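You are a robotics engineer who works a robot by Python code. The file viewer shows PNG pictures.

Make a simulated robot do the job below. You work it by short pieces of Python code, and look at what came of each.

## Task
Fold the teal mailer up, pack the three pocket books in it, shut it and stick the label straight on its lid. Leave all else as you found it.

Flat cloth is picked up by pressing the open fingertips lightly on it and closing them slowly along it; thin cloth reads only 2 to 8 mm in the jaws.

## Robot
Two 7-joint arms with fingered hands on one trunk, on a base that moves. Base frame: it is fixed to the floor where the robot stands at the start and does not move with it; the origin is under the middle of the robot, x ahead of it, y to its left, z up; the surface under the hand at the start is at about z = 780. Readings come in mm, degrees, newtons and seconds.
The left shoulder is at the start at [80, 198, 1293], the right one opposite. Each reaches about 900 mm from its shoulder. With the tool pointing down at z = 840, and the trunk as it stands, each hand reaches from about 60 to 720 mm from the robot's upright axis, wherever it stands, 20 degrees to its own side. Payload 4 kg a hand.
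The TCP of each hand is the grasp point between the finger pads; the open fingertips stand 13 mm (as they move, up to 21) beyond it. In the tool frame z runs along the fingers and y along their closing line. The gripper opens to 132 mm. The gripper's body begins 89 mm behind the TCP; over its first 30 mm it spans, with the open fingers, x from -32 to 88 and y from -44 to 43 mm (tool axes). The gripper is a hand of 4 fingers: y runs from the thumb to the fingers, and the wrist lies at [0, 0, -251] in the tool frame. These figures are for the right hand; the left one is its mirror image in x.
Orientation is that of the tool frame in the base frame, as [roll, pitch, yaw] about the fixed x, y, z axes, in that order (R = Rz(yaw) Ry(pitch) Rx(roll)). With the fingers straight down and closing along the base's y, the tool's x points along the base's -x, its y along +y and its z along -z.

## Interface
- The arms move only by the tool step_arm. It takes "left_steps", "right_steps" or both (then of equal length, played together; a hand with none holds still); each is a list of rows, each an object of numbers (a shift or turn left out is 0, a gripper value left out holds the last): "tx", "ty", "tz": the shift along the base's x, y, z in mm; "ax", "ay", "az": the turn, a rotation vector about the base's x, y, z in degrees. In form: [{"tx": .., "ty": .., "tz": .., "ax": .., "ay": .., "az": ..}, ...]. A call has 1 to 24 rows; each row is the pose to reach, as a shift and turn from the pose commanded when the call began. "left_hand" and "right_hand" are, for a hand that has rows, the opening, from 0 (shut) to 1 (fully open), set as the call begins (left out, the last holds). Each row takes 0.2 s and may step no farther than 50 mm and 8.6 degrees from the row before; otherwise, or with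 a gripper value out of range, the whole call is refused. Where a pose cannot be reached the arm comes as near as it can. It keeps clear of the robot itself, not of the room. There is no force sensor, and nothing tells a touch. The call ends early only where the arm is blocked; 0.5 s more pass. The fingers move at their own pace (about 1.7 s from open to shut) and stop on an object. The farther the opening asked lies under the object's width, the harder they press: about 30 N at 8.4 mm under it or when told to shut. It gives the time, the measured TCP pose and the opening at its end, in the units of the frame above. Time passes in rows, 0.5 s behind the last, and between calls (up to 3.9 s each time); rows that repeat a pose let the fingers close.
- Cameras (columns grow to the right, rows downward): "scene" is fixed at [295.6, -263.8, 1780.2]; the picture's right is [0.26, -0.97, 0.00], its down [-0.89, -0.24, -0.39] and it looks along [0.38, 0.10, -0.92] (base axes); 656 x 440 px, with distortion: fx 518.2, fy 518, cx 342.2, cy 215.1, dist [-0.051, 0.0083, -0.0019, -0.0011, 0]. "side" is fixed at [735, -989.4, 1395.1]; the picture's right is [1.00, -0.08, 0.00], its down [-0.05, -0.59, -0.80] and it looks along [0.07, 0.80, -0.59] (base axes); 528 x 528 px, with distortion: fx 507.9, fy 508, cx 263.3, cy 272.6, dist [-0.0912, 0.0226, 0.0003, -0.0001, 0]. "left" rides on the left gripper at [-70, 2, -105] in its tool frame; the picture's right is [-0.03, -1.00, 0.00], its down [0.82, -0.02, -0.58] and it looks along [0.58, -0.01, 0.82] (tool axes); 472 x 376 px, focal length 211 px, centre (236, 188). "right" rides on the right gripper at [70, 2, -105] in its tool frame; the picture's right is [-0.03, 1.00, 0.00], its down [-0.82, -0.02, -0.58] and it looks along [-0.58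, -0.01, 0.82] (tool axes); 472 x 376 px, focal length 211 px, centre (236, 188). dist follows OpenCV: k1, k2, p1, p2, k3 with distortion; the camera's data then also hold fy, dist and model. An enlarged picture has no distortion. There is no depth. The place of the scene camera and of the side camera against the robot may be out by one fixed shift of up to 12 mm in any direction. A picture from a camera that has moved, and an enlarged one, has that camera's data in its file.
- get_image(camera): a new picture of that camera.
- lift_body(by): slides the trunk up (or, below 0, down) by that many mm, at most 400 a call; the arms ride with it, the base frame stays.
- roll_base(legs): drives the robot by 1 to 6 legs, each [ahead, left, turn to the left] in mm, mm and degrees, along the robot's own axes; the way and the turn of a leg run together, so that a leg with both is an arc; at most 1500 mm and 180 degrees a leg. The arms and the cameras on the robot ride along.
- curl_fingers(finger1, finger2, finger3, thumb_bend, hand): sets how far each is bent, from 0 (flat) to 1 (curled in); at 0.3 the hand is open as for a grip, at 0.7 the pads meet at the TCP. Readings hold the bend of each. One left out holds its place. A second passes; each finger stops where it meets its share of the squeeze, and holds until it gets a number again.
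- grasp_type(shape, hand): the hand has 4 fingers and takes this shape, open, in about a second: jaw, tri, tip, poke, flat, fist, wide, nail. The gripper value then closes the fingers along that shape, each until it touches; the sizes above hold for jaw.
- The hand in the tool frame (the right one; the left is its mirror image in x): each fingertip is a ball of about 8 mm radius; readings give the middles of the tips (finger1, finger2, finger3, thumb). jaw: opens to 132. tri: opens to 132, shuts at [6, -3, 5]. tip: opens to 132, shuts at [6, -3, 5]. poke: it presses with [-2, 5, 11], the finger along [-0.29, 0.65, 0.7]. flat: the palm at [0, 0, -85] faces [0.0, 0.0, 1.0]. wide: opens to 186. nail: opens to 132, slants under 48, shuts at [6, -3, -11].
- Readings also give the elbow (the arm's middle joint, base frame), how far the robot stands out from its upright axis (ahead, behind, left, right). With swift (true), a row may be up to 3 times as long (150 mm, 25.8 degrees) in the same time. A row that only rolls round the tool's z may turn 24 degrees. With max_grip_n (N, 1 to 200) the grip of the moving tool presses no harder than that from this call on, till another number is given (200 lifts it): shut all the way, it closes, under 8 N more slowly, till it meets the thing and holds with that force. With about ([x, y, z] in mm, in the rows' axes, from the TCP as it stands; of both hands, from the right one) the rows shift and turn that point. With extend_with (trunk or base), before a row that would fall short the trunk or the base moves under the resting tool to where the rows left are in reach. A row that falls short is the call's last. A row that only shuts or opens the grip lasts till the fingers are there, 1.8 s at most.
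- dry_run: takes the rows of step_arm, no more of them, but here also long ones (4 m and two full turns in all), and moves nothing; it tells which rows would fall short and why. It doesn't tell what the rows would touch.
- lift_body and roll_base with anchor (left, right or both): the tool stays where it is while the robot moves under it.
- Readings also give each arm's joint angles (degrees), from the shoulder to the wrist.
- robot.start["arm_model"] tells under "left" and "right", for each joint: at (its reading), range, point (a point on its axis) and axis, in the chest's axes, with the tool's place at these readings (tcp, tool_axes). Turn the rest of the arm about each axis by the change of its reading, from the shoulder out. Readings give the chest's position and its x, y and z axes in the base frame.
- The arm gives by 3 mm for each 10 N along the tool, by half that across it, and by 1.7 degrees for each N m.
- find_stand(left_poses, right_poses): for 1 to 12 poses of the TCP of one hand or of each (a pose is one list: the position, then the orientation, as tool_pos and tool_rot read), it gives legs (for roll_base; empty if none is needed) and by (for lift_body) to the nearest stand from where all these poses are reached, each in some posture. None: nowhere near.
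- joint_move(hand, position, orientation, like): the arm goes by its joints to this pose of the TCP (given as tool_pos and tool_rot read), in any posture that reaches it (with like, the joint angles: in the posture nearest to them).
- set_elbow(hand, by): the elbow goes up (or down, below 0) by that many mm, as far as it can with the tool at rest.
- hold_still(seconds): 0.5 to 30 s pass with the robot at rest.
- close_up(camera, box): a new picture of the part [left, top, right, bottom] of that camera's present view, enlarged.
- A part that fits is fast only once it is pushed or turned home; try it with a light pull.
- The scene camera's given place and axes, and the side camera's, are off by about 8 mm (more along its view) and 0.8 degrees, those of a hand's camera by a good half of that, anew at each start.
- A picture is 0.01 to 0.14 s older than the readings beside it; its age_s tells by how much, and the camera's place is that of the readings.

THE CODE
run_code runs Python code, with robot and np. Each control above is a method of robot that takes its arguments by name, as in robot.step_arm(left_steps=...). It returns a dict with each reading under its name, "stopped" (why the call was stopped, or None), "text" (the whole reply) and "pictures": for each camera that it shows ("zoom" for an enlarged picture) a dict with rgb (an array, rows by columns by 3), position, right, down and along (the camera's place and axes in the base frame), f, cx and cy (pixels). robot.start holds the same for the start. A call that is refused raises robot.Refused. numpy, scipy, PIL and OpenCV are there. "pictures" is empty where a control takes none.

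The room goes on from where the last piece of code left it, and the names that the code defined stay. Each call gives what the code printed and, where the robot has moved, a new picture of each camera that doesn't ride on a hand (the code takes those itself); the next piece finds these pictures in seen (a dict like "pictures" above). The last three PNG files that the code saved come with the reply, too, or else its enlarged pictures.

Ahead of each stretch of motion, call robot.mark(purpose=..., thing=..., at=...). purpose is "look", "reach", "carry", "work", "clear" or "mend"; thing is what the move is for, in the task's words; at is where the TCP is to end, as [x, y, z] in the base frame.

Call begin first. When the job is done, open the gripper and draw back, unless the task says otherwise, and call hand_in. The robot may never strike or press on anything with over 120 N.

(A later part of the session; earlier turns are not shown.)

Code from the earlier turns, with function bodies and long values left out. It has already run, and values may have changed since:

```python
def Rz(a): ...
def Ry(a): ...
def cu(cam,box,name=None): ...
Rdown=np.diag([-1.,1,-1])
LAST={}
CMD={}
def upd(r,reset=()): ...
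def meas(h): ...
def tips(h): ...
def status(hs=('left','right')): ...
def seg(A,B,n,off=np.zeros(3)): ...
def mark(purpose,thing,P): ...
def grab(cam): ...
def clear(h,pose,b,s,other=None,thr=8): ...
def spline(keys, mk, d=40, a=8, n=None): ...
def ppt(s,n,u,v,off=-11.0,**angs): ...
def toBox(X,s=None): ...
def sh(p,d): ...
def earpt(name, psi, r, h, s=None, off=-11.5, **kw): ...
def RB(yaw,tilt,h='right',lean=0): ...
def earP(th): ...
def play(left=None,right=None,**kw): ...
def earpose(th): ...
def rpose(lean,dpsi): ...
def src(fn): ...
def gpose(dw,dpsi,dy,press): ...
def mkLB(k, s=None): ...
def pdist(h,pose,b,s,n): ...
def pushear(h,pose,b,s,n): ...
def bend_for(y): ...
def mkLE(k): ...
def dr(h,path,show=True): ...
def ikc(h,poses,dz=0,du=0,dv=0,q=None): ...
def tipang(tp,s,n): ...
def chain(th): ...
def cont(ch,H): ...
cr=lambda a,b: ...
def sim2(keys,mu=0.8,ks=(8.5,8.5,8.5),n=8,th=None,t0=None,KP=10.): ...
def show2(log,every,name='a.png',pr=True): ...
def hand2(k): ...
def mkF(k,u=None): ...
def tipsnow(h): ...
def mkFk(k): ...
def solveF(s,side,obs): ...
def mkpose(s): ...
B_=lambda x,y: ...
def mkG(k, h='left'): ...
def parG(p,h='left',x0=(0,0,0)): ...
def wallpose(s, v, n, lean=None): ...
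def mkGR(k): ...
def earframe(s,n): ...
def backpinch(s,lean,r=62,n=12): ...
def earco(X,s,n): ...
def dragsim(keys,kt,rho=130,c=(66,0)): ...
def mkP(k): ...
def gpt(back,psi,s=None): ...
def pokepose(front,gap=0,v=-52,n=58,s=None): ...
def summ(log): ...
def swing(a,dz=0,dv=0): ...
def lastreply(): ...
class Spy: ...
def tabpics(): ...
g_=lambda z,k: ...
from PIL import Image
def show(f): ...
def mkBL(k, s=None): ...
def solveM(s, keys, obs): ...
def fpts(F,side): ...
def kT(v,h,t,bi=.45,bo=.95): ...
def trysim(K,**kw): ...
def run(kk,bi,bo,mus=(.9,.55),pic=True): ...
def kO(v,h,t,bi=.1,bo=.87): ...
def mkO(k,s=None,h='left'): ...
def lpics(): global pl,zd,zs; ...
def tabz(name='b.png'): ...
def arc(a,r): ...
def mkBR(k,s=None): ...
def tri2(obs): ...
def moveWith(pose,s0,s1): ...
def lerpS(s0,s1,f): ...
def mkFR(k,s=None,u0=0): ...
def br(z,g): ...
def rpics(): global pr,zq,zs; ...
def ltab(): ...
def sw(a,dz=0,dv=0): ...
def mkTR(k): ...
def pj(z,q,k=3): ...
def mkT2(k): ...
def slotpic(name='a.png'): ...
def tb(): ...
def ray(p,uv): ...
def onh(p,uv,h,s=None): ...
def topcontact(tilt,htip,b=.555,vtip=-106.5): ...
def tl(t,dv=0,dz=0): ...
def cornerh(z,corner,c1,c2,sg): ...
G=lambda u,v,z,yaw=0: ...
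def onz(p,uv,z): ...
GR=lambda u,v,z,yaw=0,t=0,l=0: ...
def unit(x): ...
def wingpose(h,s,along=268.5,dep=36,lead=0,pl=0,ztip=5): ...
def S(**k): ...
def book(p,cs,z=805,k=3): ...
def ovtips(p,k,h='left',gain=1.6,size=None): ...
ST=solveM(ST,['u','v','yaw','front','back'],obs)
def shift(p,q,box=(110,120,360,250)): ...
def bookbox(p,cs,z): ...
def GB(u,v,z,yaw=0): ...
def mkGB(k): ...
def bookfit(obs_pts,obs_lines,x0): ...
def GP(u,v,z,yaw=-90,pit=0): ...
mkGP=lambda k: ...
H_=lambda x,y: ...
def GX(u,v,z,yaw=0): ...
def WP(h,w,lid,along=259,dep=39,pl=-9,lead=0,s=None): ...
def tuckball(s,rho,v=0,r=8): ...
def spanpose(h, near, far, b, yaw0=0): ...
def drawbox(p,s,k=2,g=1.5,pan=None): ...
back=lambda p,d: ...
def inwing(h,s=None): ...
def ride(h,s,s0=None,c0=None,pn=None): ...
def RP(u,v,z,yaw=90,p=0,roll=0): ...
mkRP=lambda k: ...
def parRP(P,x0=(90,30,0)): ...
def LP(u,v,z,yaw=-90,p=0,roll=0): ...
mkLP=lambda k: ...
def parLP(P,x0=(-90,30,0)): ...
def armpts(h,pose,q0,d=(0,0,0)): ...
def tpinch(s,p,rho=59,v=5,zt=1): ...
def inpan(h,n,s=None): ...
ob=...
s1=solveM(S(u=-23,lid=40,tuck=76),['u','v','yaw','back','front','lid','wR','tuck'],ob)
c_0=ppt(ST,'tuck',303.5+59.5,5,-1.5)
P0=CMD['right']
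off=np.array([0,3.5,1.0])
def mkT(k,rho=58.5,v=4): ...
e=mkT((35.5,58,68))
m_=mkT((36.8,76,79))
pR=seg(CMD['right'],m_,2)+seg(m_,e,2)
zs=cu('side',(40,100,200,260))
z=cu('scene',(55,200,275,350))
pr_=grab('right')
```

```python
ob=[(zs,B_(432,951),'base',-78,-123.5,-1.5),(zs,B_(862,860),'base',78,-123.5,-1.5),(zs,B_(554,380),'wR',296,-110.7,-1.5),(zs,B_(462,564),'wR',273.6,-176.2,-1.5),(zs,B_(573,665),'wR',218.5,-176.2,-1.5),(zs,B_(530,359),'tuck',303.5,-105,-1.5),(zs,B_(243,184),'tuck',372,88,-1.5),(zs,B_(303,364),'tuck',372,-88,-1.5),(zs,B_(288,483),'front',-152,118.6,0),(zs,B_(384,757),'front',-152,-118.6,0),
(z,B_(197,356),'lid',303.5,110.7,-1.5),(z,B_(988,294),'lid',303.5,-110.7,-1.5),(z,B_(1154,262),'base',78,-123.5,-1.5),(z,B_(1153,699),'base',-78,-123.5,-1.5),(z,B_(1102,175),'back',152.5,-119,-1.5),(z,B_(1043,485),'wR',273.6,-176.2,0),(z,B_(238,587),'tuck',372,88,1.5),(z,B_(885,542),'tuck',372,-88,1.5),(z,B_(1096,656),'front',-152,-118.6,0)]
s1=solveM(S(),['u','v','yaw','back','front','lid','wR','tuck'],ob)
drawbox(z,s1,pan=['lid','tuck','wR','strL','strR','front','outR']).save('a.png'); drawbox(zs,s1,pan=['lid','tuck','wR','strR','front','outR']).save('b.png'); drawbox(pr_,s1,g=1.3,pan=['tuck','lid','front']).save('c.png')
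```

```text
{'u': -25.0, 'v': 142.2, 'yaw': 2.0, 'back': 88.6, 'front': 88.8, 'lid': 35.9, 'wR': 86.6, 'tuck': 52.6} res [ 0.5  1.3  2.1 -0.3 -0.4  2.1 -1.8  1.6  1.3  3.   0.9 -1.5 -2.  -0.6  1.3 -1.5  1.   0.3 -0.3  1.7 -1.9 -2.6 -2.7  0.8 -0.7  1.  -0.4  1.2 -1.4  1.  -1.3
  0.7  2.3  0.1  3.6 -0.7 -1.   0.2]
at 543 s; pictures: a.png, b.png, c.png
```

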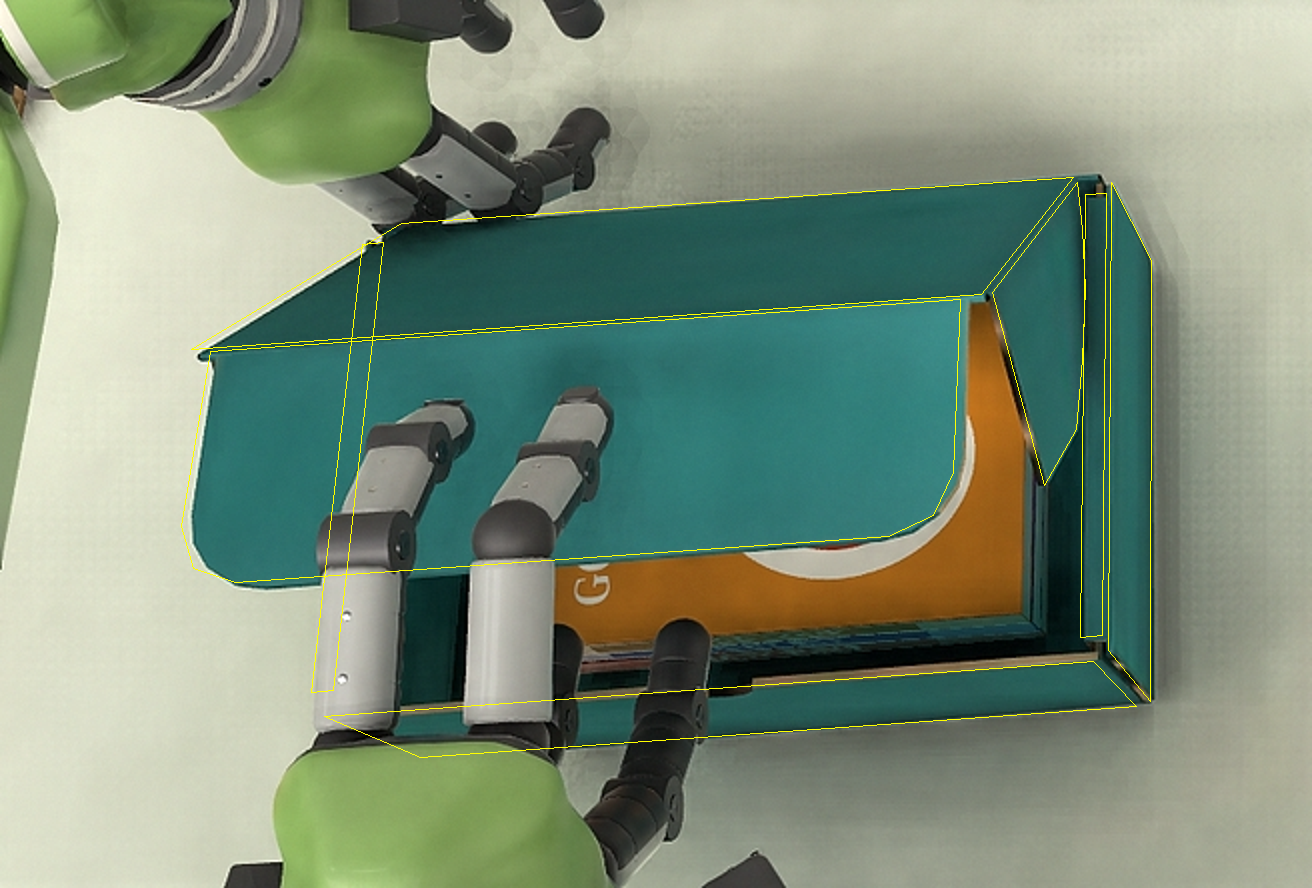

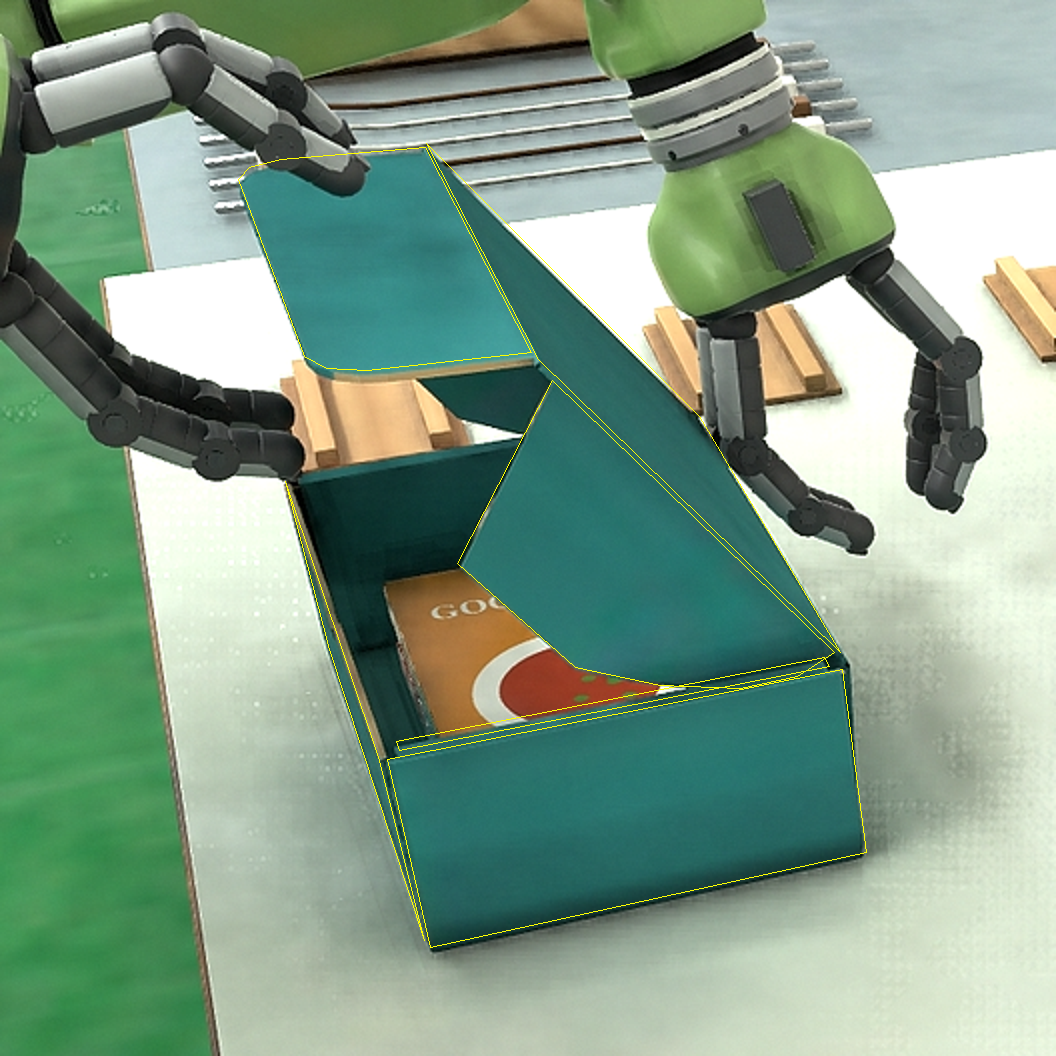

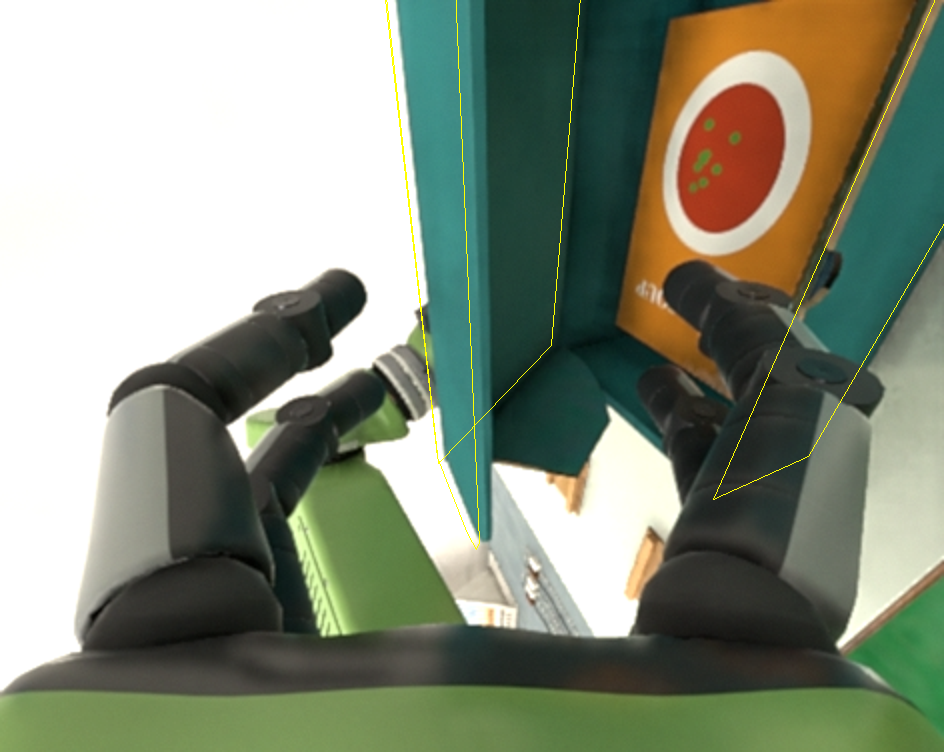

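```python
ST.update(u=-25.0,v=141.9,yaw=2.0,back=88.6,front=88.8,lid=36.0,tuck=55,wL=87,wR=87)
NB=np.array([0,103.3,-13.1])
def mkB(k):
    R=Rz(ST['yaw'])@Ry(-k[3])@Rz(90)@Rdown; return (np.array(k[:3],float)-R@NB,R)
def kB(l,t,rho,p,v=8,gap=0): return (*tuckball(S(lid=l,tuck=t),rho,v,8+gap),p)
b0=CMD['right'][0]+CMD['right'][1]@NB; print(b0)
hov=kB(36,55,50,20,gap=14)
keys=[(*b0,68),(-140,145,940,54),(-126,146,988,38),(-103,147,1010,26),hov]
pA=spline(keys,mkB,30,7); print(len(pA))
Lh=(meas('left'),[.63]*4); qR=LAST['right_joint angles']
for P in pA:
    qR,e,A=armpts('right',P,qR); print((P[0]+P[1]@NB).round(0),qR.round(0),round(e),clear('right',P,[0,0,.52,.52],ST,other=Lh,thr=12),clear('right',P,[.2,.2,.52,.52],ST,thr=6))
st2=[(36,55,50,20),(39,70,48,24),(42,88,45.5,30),(48,102,43,37),(57,107,41.5,44),(66,107,41,48),(70.5,105,41,49)]
for l,t,r_,p in st2:
    s=S(lid=l,tuck=t); P=mkB(kB(l,t,r_,p)); qR,e,A=armpts('right',P,qR)
    print(l,t,qR.round(0),round(e),'tip',toBox(ppt(s,'tuck',371,0,-3)).round(0),'ball',toBox(P[0]+P[1]@NB).round(0),clear('right',P,[0,0,.72,.72],s,other=Lh,thr=12))
dr('right',pA+[mkB(kB(*k)) for k in st2])
```

```text
[-138.24  144.79  893.63]
7
[-140.  145.  917.] [-44. -22.  39. 113. 114.  96.   2.] 0 [] []
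[-140.  145.  940.] [-41. -19.  48. 107. 115. 108.  -9.] 0 [] []
[-137.  145.  962.] [-38. -20.  65.  92. 116. 116. -15.] 0 [] []
[-129.  146.  983.] [-34. -14.  72.  80. 116. 125. -23.] 0 [] [('tuck', 'tip1', -2.7)]
[-119.  146. 1000.] [-31.  -7.  75.  67. 115. 133. -29.] 0 [] []
[-104.  147. 1010.] [-28.   2.  77.  52. 117. 137. -32.] 0 [] []
[ -81.  148. 1007.] [-25.  12.  76.  37. 122. 134. -30.] 0 [] []
36 55 [-25.  11.  74.  38. 123. 132. -29.] 0 tip [-73.   0. 202.] ball [-56.   8. 210.] [('tuck', 'tip0', 0.0)]
39 70 [-27.   4.  72.  48. 124. 129. -26.] 0 tip [-78.   0. 177.] ball [-61.   8. 190.] [('tuck', 'tip1', -0.0)]
42 88 [-28.  -1.  68.  60. 125. 123. -22.] 0 tip [-73.   0. 149.] ball [-61.   8. 169.] [('tuck', 'tip0', 0.0)]
48 102 [-30.  -4.  58.  76. 124. 117. -18.] 0 tip [-68.  -0. 122.] ball [-62.   8. 147.] [('tuck', 'tip1', -0.0)]
57 107 [-33.  -1.  34.  99. 122. 113. -15.] 0 tip [-68.  -0.  96.] ball [-68.   8. 123.] [('tuck', 'tip0', 0.0)]
66 107 [-34.   2.  19. 111. 123. 107. -11.] 0 tip [-69.   0.  73.] ball [-73.   8. 100.] [('lid', 'f1_1', 11.6), ('tuck', 'tip1', -0.0)]
70.5 105 [-35.   0.  17. 112. 123. 104.  -8.] 0 tip [-71.   0.  62.] ball [-76.   8.  89.] [('front', 'tip0', 6.0), ('lid', 'f1_1', 10.5), ('tuck', 'tip1', -0.0)]
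14 every row is in reach
at 543 s; pictures: scene, side
```

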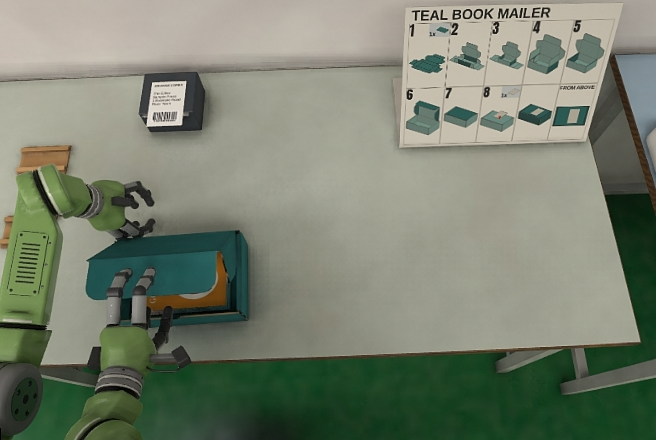

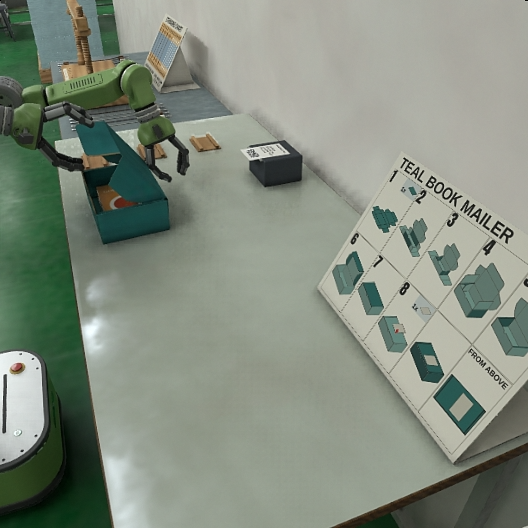

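```python
r=robot.get_image(camera='right'); print(r['text'][:900]); br(r['pictures']['right'],1.2).resize((944,752)).save('a.png')
```

```text
taken
at 543 s; pictures: a.png
```

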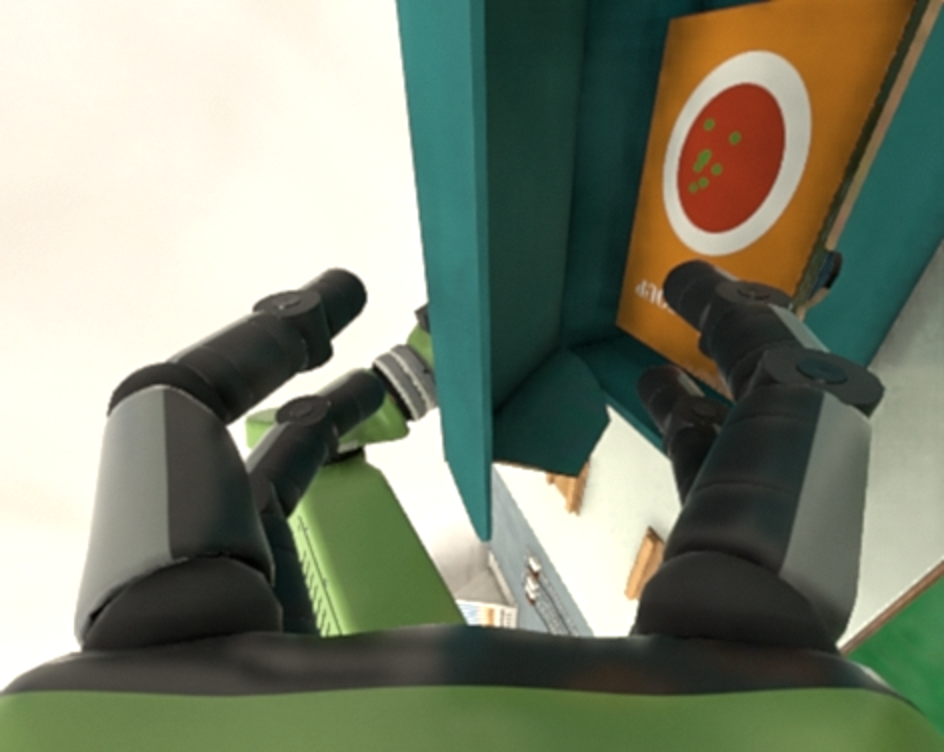

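```python
hov=kB(36,55,50,20,gap=16)
keys=[(*b0,68),(-148,145,945,54),(-146,146,998,39),(-118,147,1018,26),hov]
pA=spline(keys,mkB,27,6.5); print(len(pA))
for P in pA: print((P[0]+P[1]@NB).round(0),[clear('right',P,[b_,b_,.52,.52],ST,other=Lh,thr=5) for b_ in (0,.15,.34)])
mark('reach','tuck flap of the mailer',mkB(kB(36,55,50,20))[0])
play(right=pA)
upd(robot.curl_fingers(finger3=.72,thumb_bend=.72,hand='right'))
status(); print(LAST['right_fingertips']); print(inpan('right','tuck'))
zs=cu('side',(50,70,230,250)); drawbox(zs,ST,pan=['tuck','lid','wR','outR']).save('c.png')
pr_=grab('right'); drawbox(pr_,ST,g=1.3,pan=['tuck','lid']).save('b.png')
```

```text
9
[-144.  145.  915.] [[], [], []]
[-148.  145.  937.] [[], [], []]
[-148.  145.  959.] [[], [], []]
[-147.  146.  982.] [[], [], [('tuck', 'tip0', 4.2)]]
[-146.  146.  999.] [[], [], []]
[-138.  146. 1010.] [[], [], []]
[-121.  147. 1018.] [[], [], []]
[-101.  147. 1016.] [[], [], []]
[ -81.  148. 1009.] [[], [], []]
left P [119.4 234.2 821.3] err [0.3 1.9 0.3] roterr [-0.1  0.1 -0.1] gap 24.6 bend [0.63, 0.63, 0.63, 0.62] 
  q [-4.8, 31.5, 21.0, 47.8, 161.1, 100.9, -23.6] 
  tips [[101.2, 248.6, 807.8], [102.3, 214.4, 816.4], [140.3, 217.2, 825.9], [139.6, 252.2, 816.7]]
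right P [  19.3  149.5 1032.4] err [-1.2 -2.   0.3] roterr [-0.   0.1 -0.1] gap 91.9 bend [0.0, 0.0, 0.72, 0.73] 
  q [-25.3, 14.1, 68.4, 46.3, 116.2, 142.1, -36.5] 
  tips [[-81.9, 128.8, 1009.1], [-83.3, 164.9, 1009.6], [24.9, 167.9, 1031.2], [22.9, 131.6, 1031.0]]
t 546.8 chest [-573.4  145.6 1256.1]
[[17.4, 103.7, -12.8], [-18.8, 103.7, -13.3], [-18.2, -5.4, 3.2], [18.0, -2.3, 2.3]]
[[355.1, -11.1, -25.5], [355.2, 25.1, -26.0], [247.2, 24.2, -48.4], [250.5, -12.0, -48.1]]
at 547 s; pictures: scene, side, c.png, b.png
```

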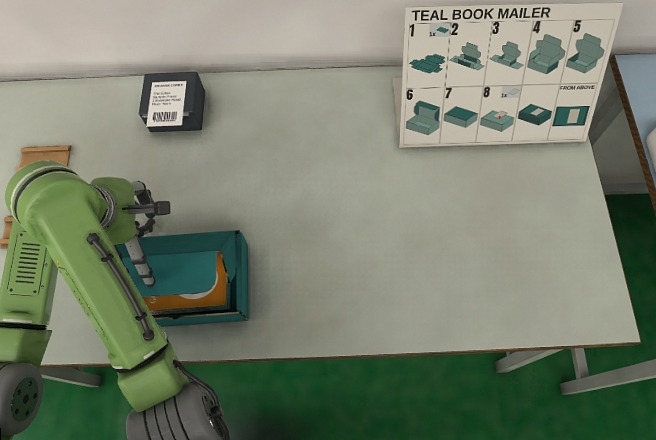

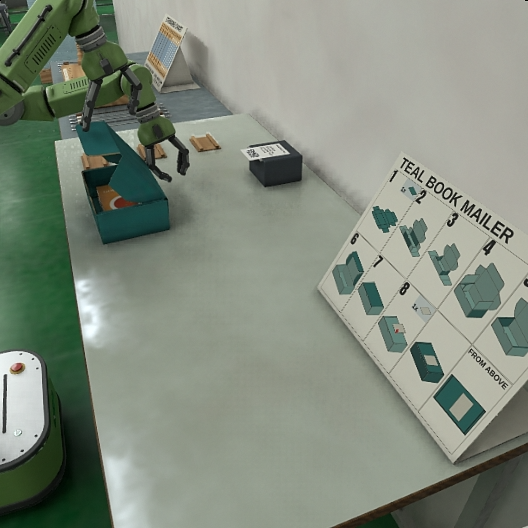

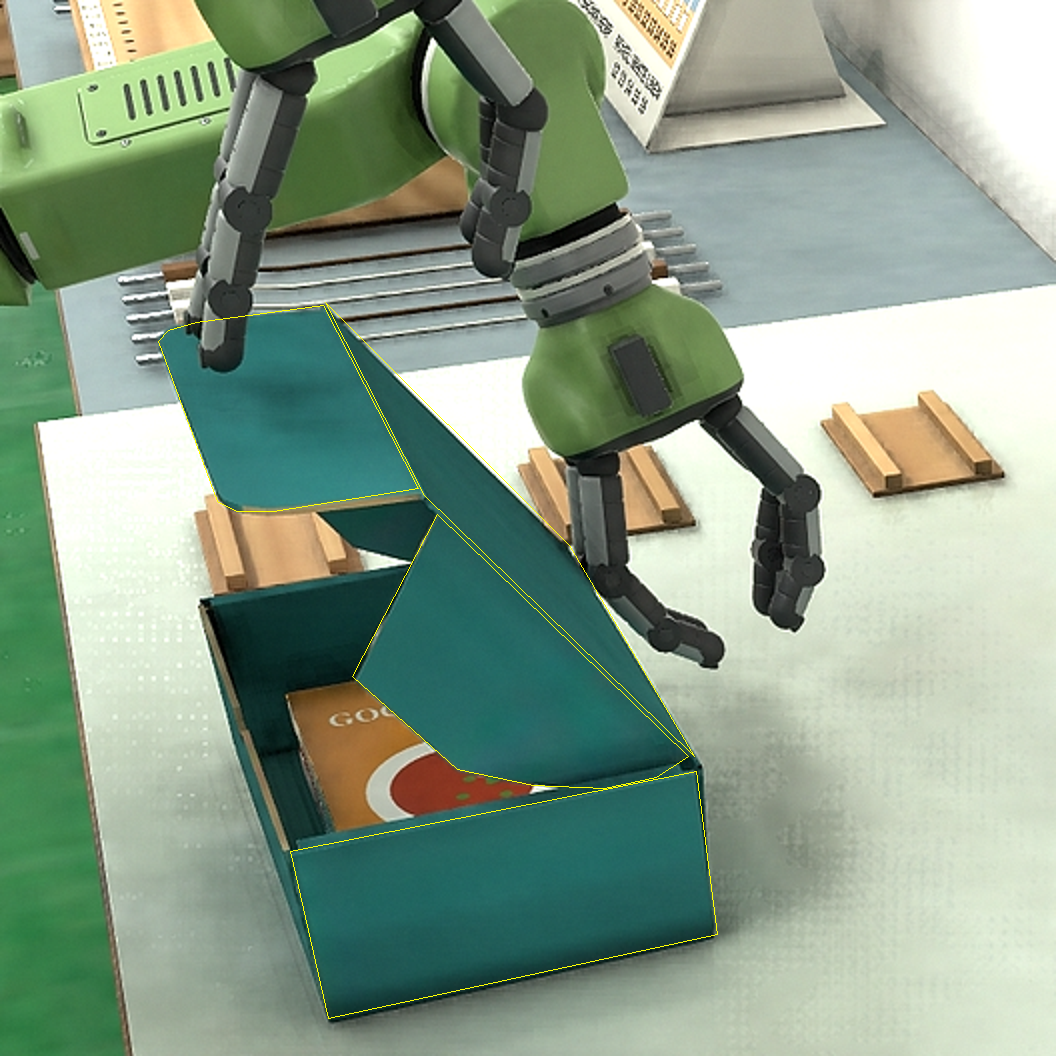

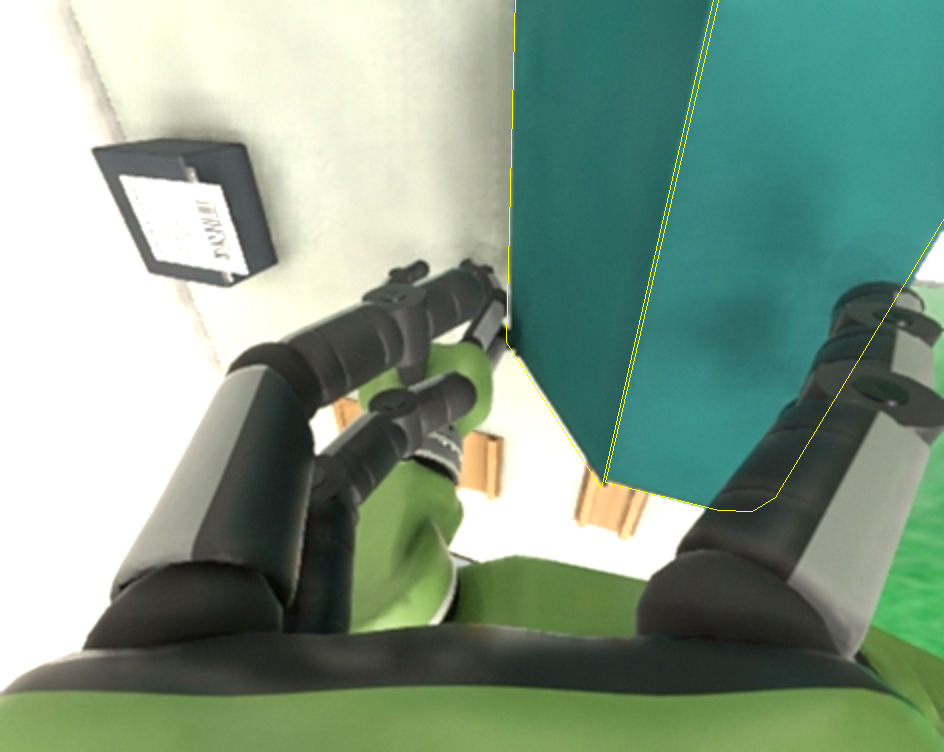

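```python
st2=[(36,55,48.5,20,0),(39,70,46.5,24,-2),(42,88,44,30,-4),(48,101,42,37,-6),(57,106,40.5,44,-7)]
keys=[hov]+[kB(l,t,r_,p,12,g_) for l,t,r_,p,g_ in st2]
pB=spline(keys,mkB,11,5); print(len(pB))
mark('work','tuck flap of the mailer',pB[-1][0])
play(right=pB)
ST.update(lid=57,tuck=106); status(); print(inpan('right','tuck'))
zs=cu('side',(50,110,200,260)); drawbox(zs,ST,pan=['tuck','lid','wR','outR']).save('c.png')
z=cu('scene',(75,200,275,340)); drawbox(z,ST,pan=['tuck','lid','outR','front']).save('a.png')
pr_=grab('right'); drawbox(pr_,ST,g=1.3,pan=['tuck','lid','front']).save('b.png')
```

```text
10
left P [118.7 234.5 821. ] err [-0.4  2.2  0. ] roterr [-0.1  0.1 -0.1] gap 24.6 bend [0.63, 0.63, 0.63, 0.62] 
  q [-4.8, 31.8, 20.8, 47.5, 161.2, 100.7, -23.5] 
  tips [[100.6, 248.9, 807.5], [101.6, 214.7, 816.1], [139.7, 217.5, 825.6], [138.9, 252.5, 816.4]]
right P [ -7.1 152.8 968.6] err [-3.7 -1.9  0.6] roterr [-0.2  0.8 -0.1] gap 95.0 bend [0.0, 0.0, 0.72, 0.72] 
  q [-32.6, -10.8, 55.2, 82.9, 125.2, 107.5, -10.6] 
  tips [[-91.4, 131.7, 907.3], [-93.8, 167.9, 906.7], [-1.6, 171.2, 969.9], [-1.5, 134.2, 969.0]]
t 549.3 chest [-575.5  145.3 1256.2]
[[344.1, -7.9, -8.1], [345.0, 28.4, -9.0], [255.9, 28.4, 58.6], [257.1, -8.5, 57.8]]
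at 549 s; pictures: scene, side, c.png, a.png, b.png
```

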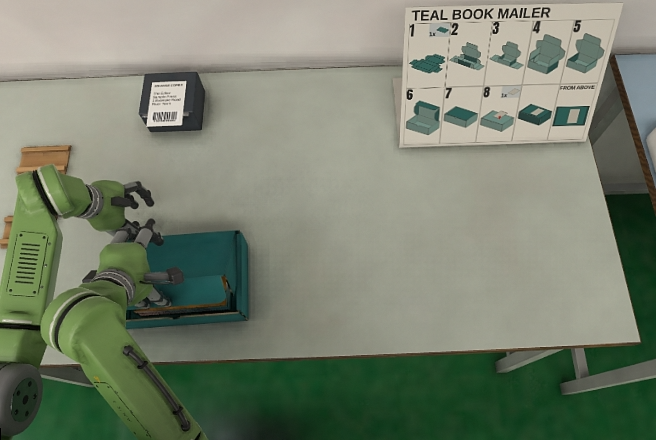

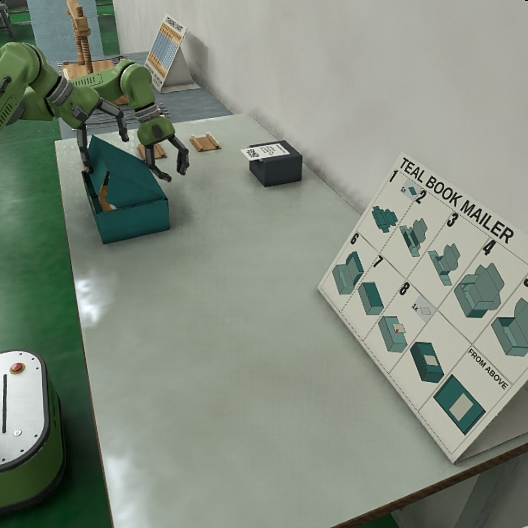

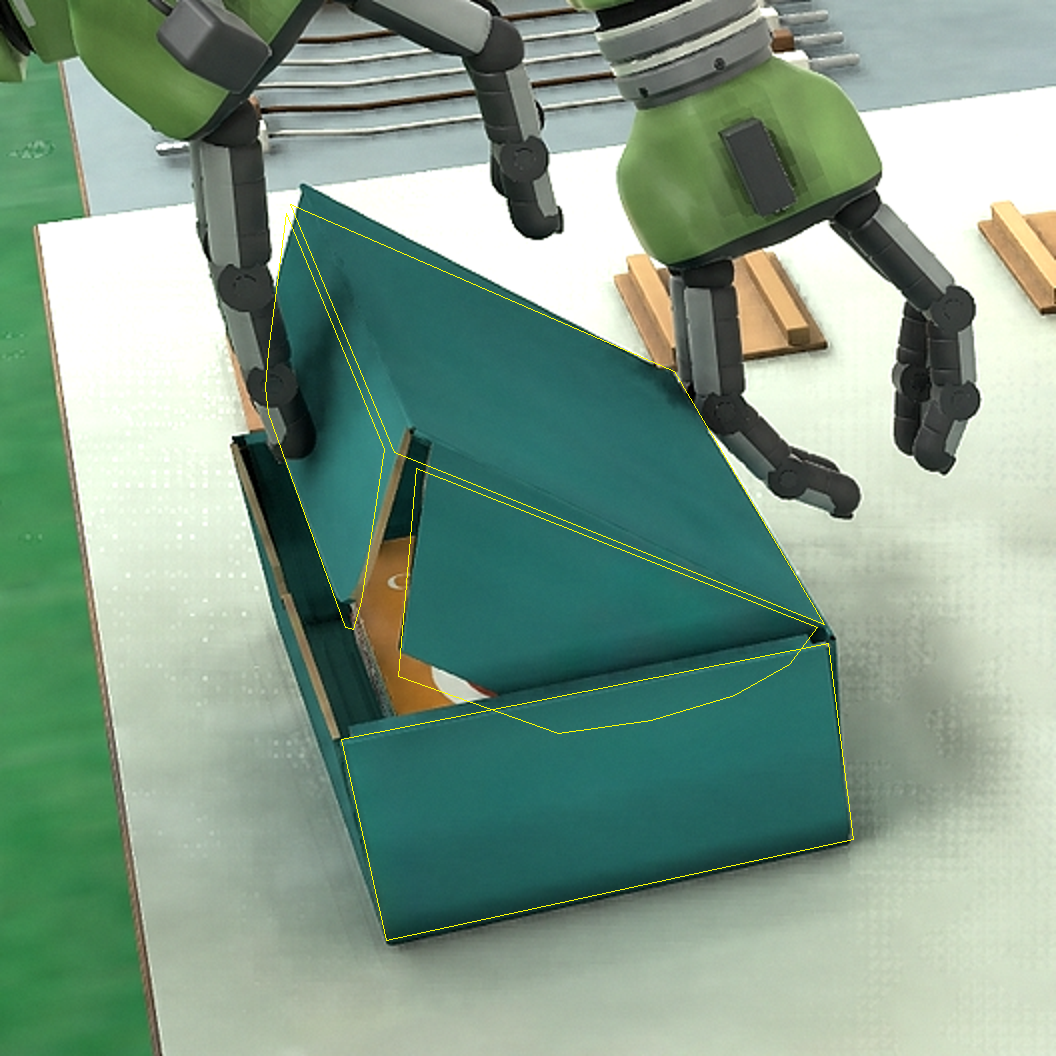

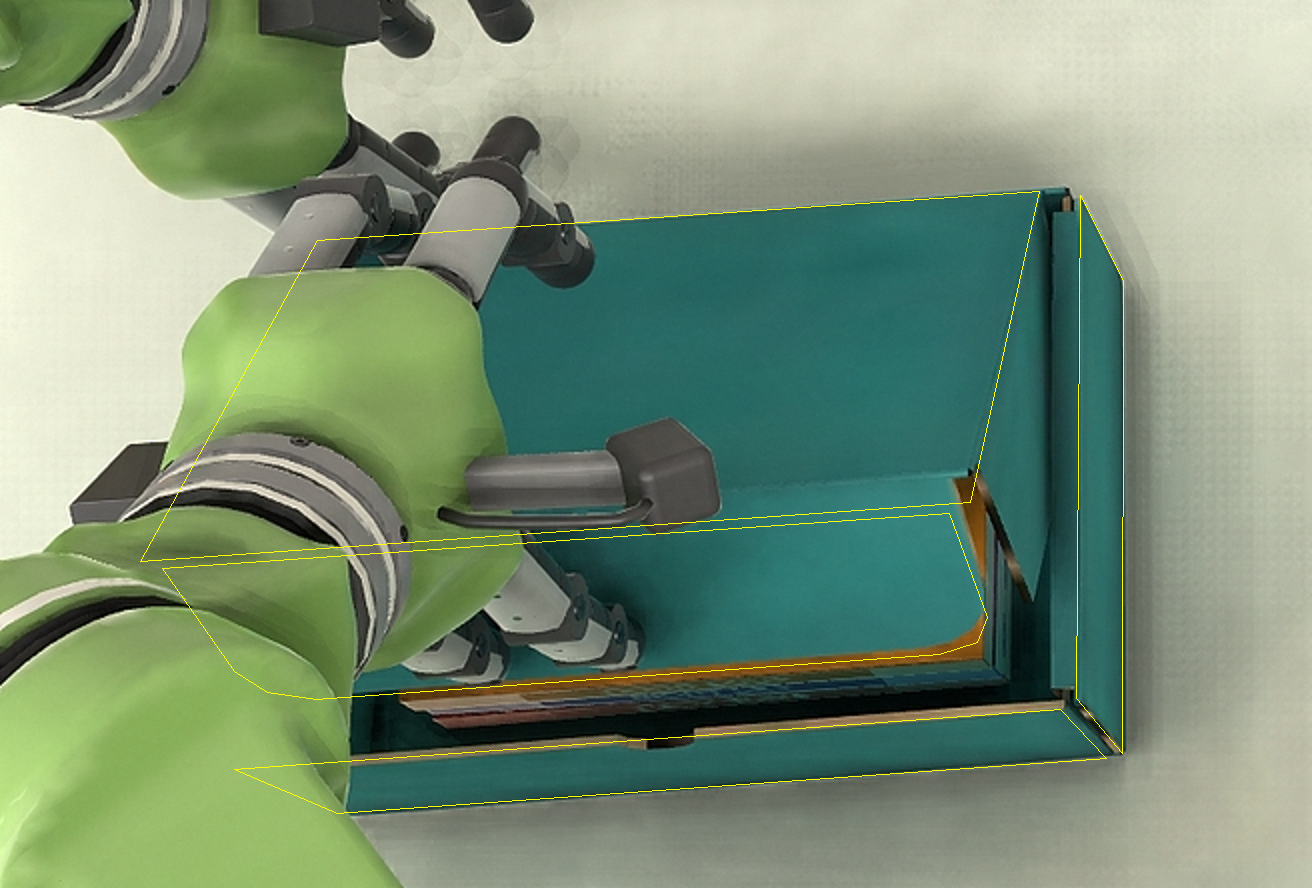

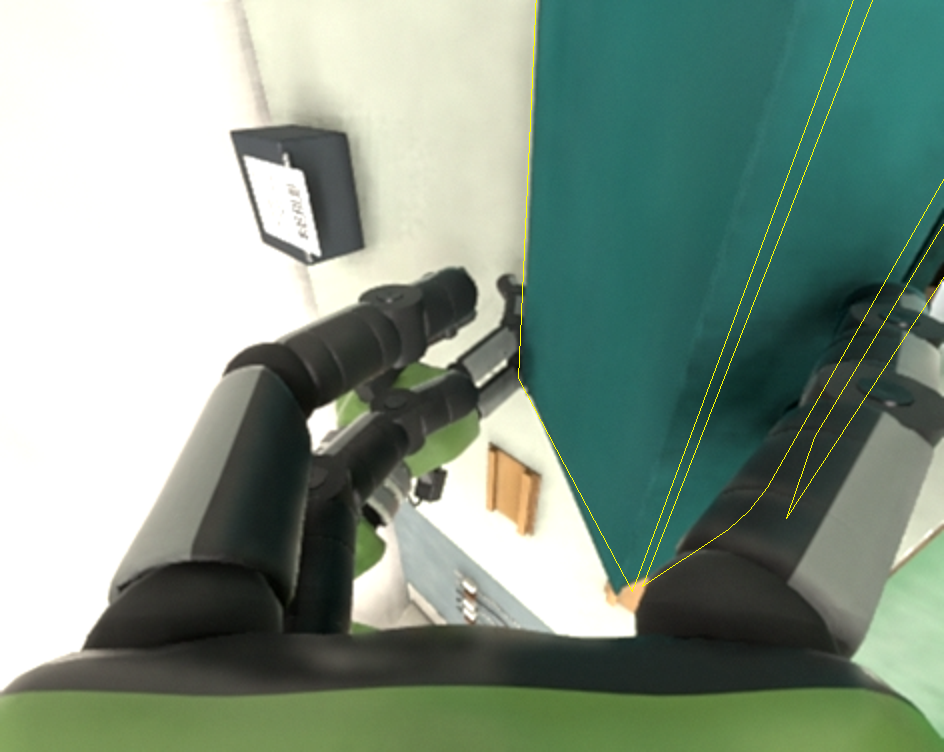

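```python
ob=[(zs,B_(390,944),'base',-78,-123.5,-1.5),(zs,B_(853,843),'base',78,-123.5,-1.5),(zs,B_(429,445),'wR',296,-110.7,-1.5),(zs,B_(403,653),'wR',273.6,-176.2,-1.5),(zs,B_(405,429),'tuck',303.5,-105,-1.5),(zs,B_(303,185),'lid',303.5,110.7,-1.5),(zs,B_(339,601),'tuck',372,-88,-1.5),(zs,B_(233,444),'front',-152,118.6,0),(zs,B_(336,739),'front',-152,-118.6,0),
(z,B_(972,470),'lid',303.5,-110.7,-1.5),(z,B_(1122,279),'base',78,-123.5,-1.5),(z,B_(1122,753),'base',-78,-123.5,-1.5),(z,B_(1070,188),'back',152.5,-119,-1.5),(z,B_(1032,600),'wR',273.6,-176.2,0),(z,B_(940,648),'tuck',372,-88,1.5),(z,B_(1061,705),'front',-152,-118.6,0)]
s1=solveM(S(lid=54,tuck=104),['u','v','yaw','back','front','lid','wR','tuck'],ob)
print(inpan('right','tuck',s1)[:2], toBox(ppt(s1,'tuck',372,0,-3)).round(1),[toBox(t).round(1) for t in tips('right')[:2]], toBox(ppt(s1,'front',-152,0,0)).round(1))
a=cu('side',(72,140,132,220)); drawbox(a,s1,pan=['tuck','lid','front']).save('a.png')
b=cu('right',(350,110,470,230)); br(b,1.6).resize((944,752),Image.BICUBIC).save('b.png')
```

```text
{'u': -25.0, 'v': 141.7, 'yaw': 2.3, 'back': 88.0, 'front': 88.3, 'lid': 54.1, 'wR': 87.3, 'tuck': 102.1} res [ 0.8  1.8  0.8  1.5  2.6  1.3 -0.8  1.4 -1.1 -1.1  0.1  0.4 -2.1  0.6  0.4  0.7  0.2  1.2 -2.5  0.7  1.1  1.6  1.9 -0.6 -1.6 -0.8 -0.2  0.9 -2.9 -2.6  1.2
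  0.2]
[[354.4, -7.3, -5.2], [355.3, 29.0, -5.8]] [-71.1  -0.6 106.8] [array([-66.7,  -7.9, 124.3]), array([-67.8,  28.4, 123.7])] [-80.2  -0.6  74. ]
at 549 s; pictures: a.png, b.png
```

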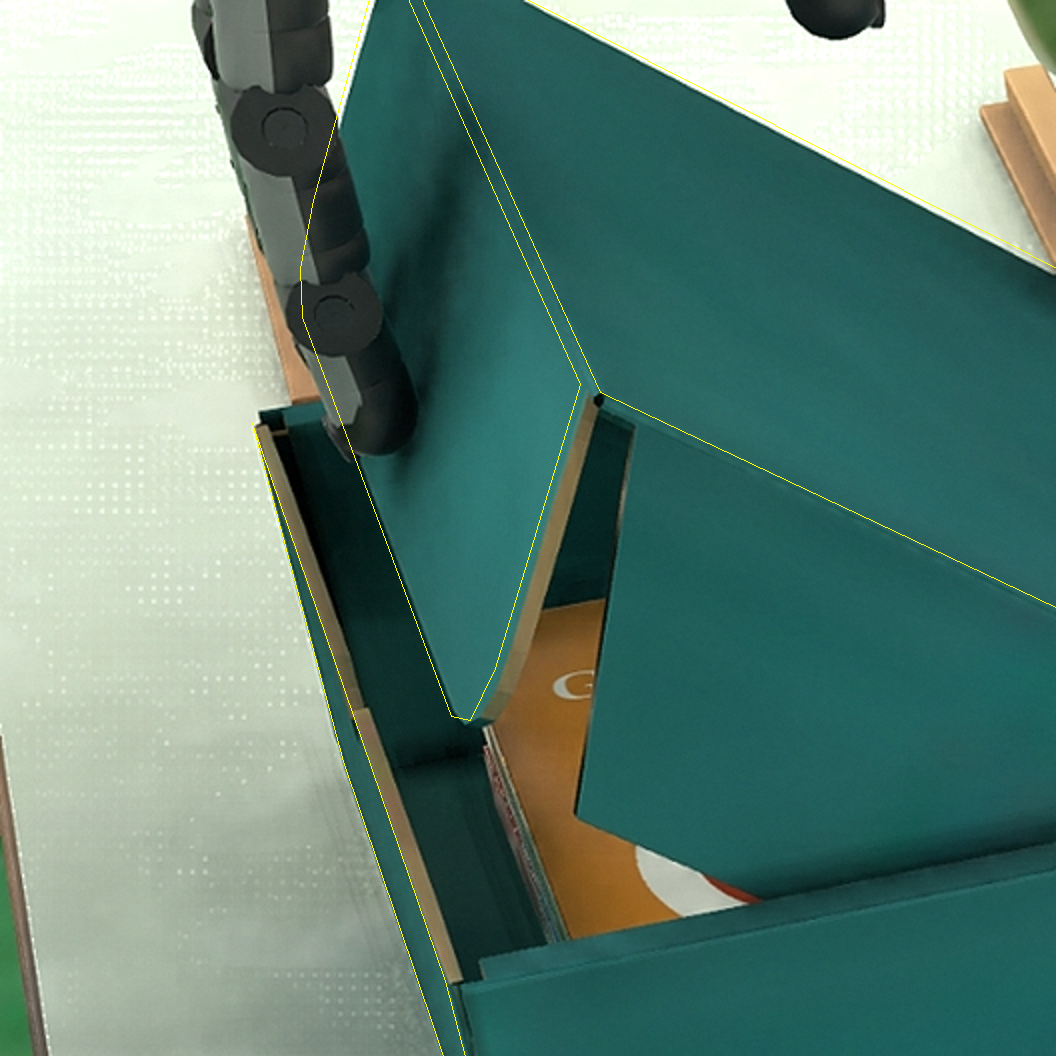

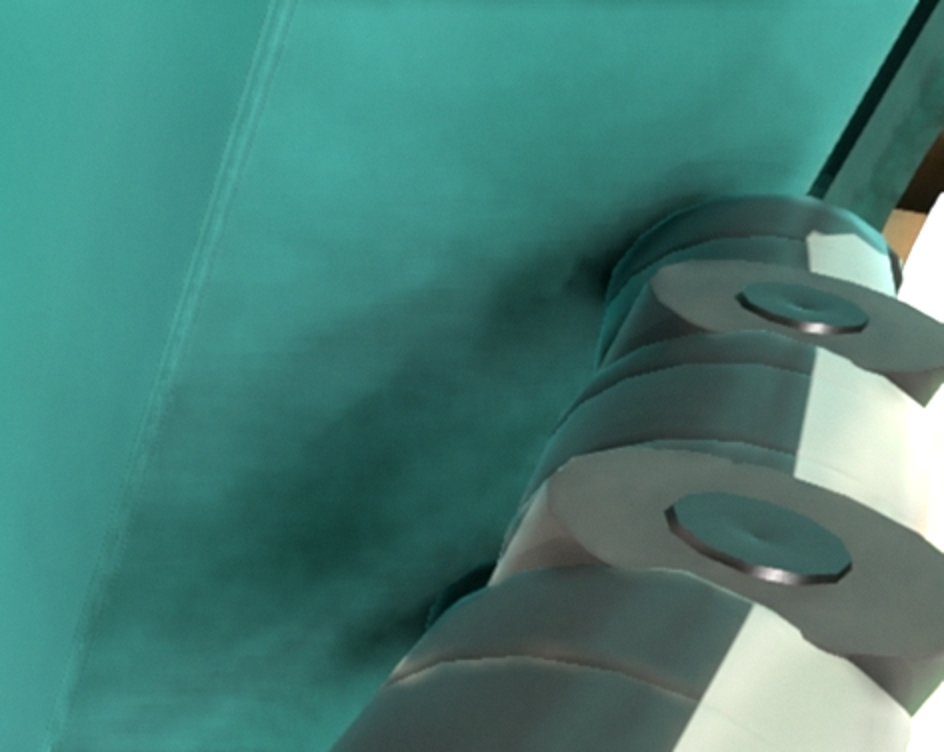

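```python
ST.update(u=-25.0,v=141.8,yaw=2.2,back=88.1,front=88.4,lid=54.1,tuck=104.5)
def ballc(): return CMD['right'][0]+CMD['right'][1]@NB
bnow=np.mean(tips('right')[:2],0); ref=tuckball(ST,50.8,10.5,7.3); print(bnow.round(1),ref.round(1),ballc().round(1))
doff=ballc()-ref
def kC(l,t,rho,p,ex=0): return (*(tuckball(S(lid=l,tuck=t),rho,10.5,7.3)+doff+[ex,0,0]),p)
keys=[(*ballc(),44),kC(59,106.5,49.8,42.5),kC(64,107,48.8,41.5,.5)]
pB=spline(keys,mkB,9,5); print(len(pB))
s=S(lid=64,tuck=107); print(toBox(ppt(s,'tuck',372,0,-3)).round(1))
mark('work','tuck flap of the mailer',pB[-1][0])
play(right=pB)
ST.update(lid=64,tuck=107); status(); print(inpan('right','tuck')[:2],[toBox(t).round(1) for t in tips('right')[:2]])
zs=cu('side',(50,110,200,260)); drawbox(zs,ST,pan=['tuck','lid','wR','outR']).save('c.png')
z=cu('scene',(75,200,275,340)); drawbox(z,ST,pan=['tuck','lid','outR','front']).save('b.png')
a=cu('side',(72,150,132,230)); drawbox(a,ST,pan=['tuck','front']).save('a.png')
```

```text
[-92.6 149.8 907. ] [-93.7 149.7 907.4] [-86.7 151.8 905.6]
4
[-68.9  -0.   78.4]
left P [119.2 234.2 820.8] err [ 0.1  1.9 -0.2] roterr [-0.1  0.2 -0.1] gap 24.7 bend [0.63, 0.63, 0.63, 0.62] 
  q [-4.8, 32.0, 20.7, 47.4, 161.2, 100.7, -23.5] 
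  tips [[101.0, 248.7, 807.3], [101.2, 214.4, 816.2], [140.1, 217.2, 825.3], [139.4, 252.2, 816.2]]
right P [ -5.7 154.  938.7] err [-1.5 -0.9 -0.3] roterr [-0.2  0.4  0.2] gap 93.2 bend [0.0, 0.0, 0.72, 0.72] 
  q [-32.0, -10.6, 52.4, 82.0, 127.8, 104.9, -8.9] 
  tips [[-89.3, 132.2, 879.2], [-92.1, 168.6, 880.1], [-0.3, 172.4, 939.8], [0.1, 135.5, 938.9]]
t 550.6 chest [-574.   144.4 1255.8]
[[353.7, -7.1, -0.7], [353.2, 29.4, -2.2]] [array([-64.7,  -7.1,  96.2]), array([-66. ,  29.4,  97.1])]
at 551 s; pictures: scene, side, c.png, b.png, a.png
```

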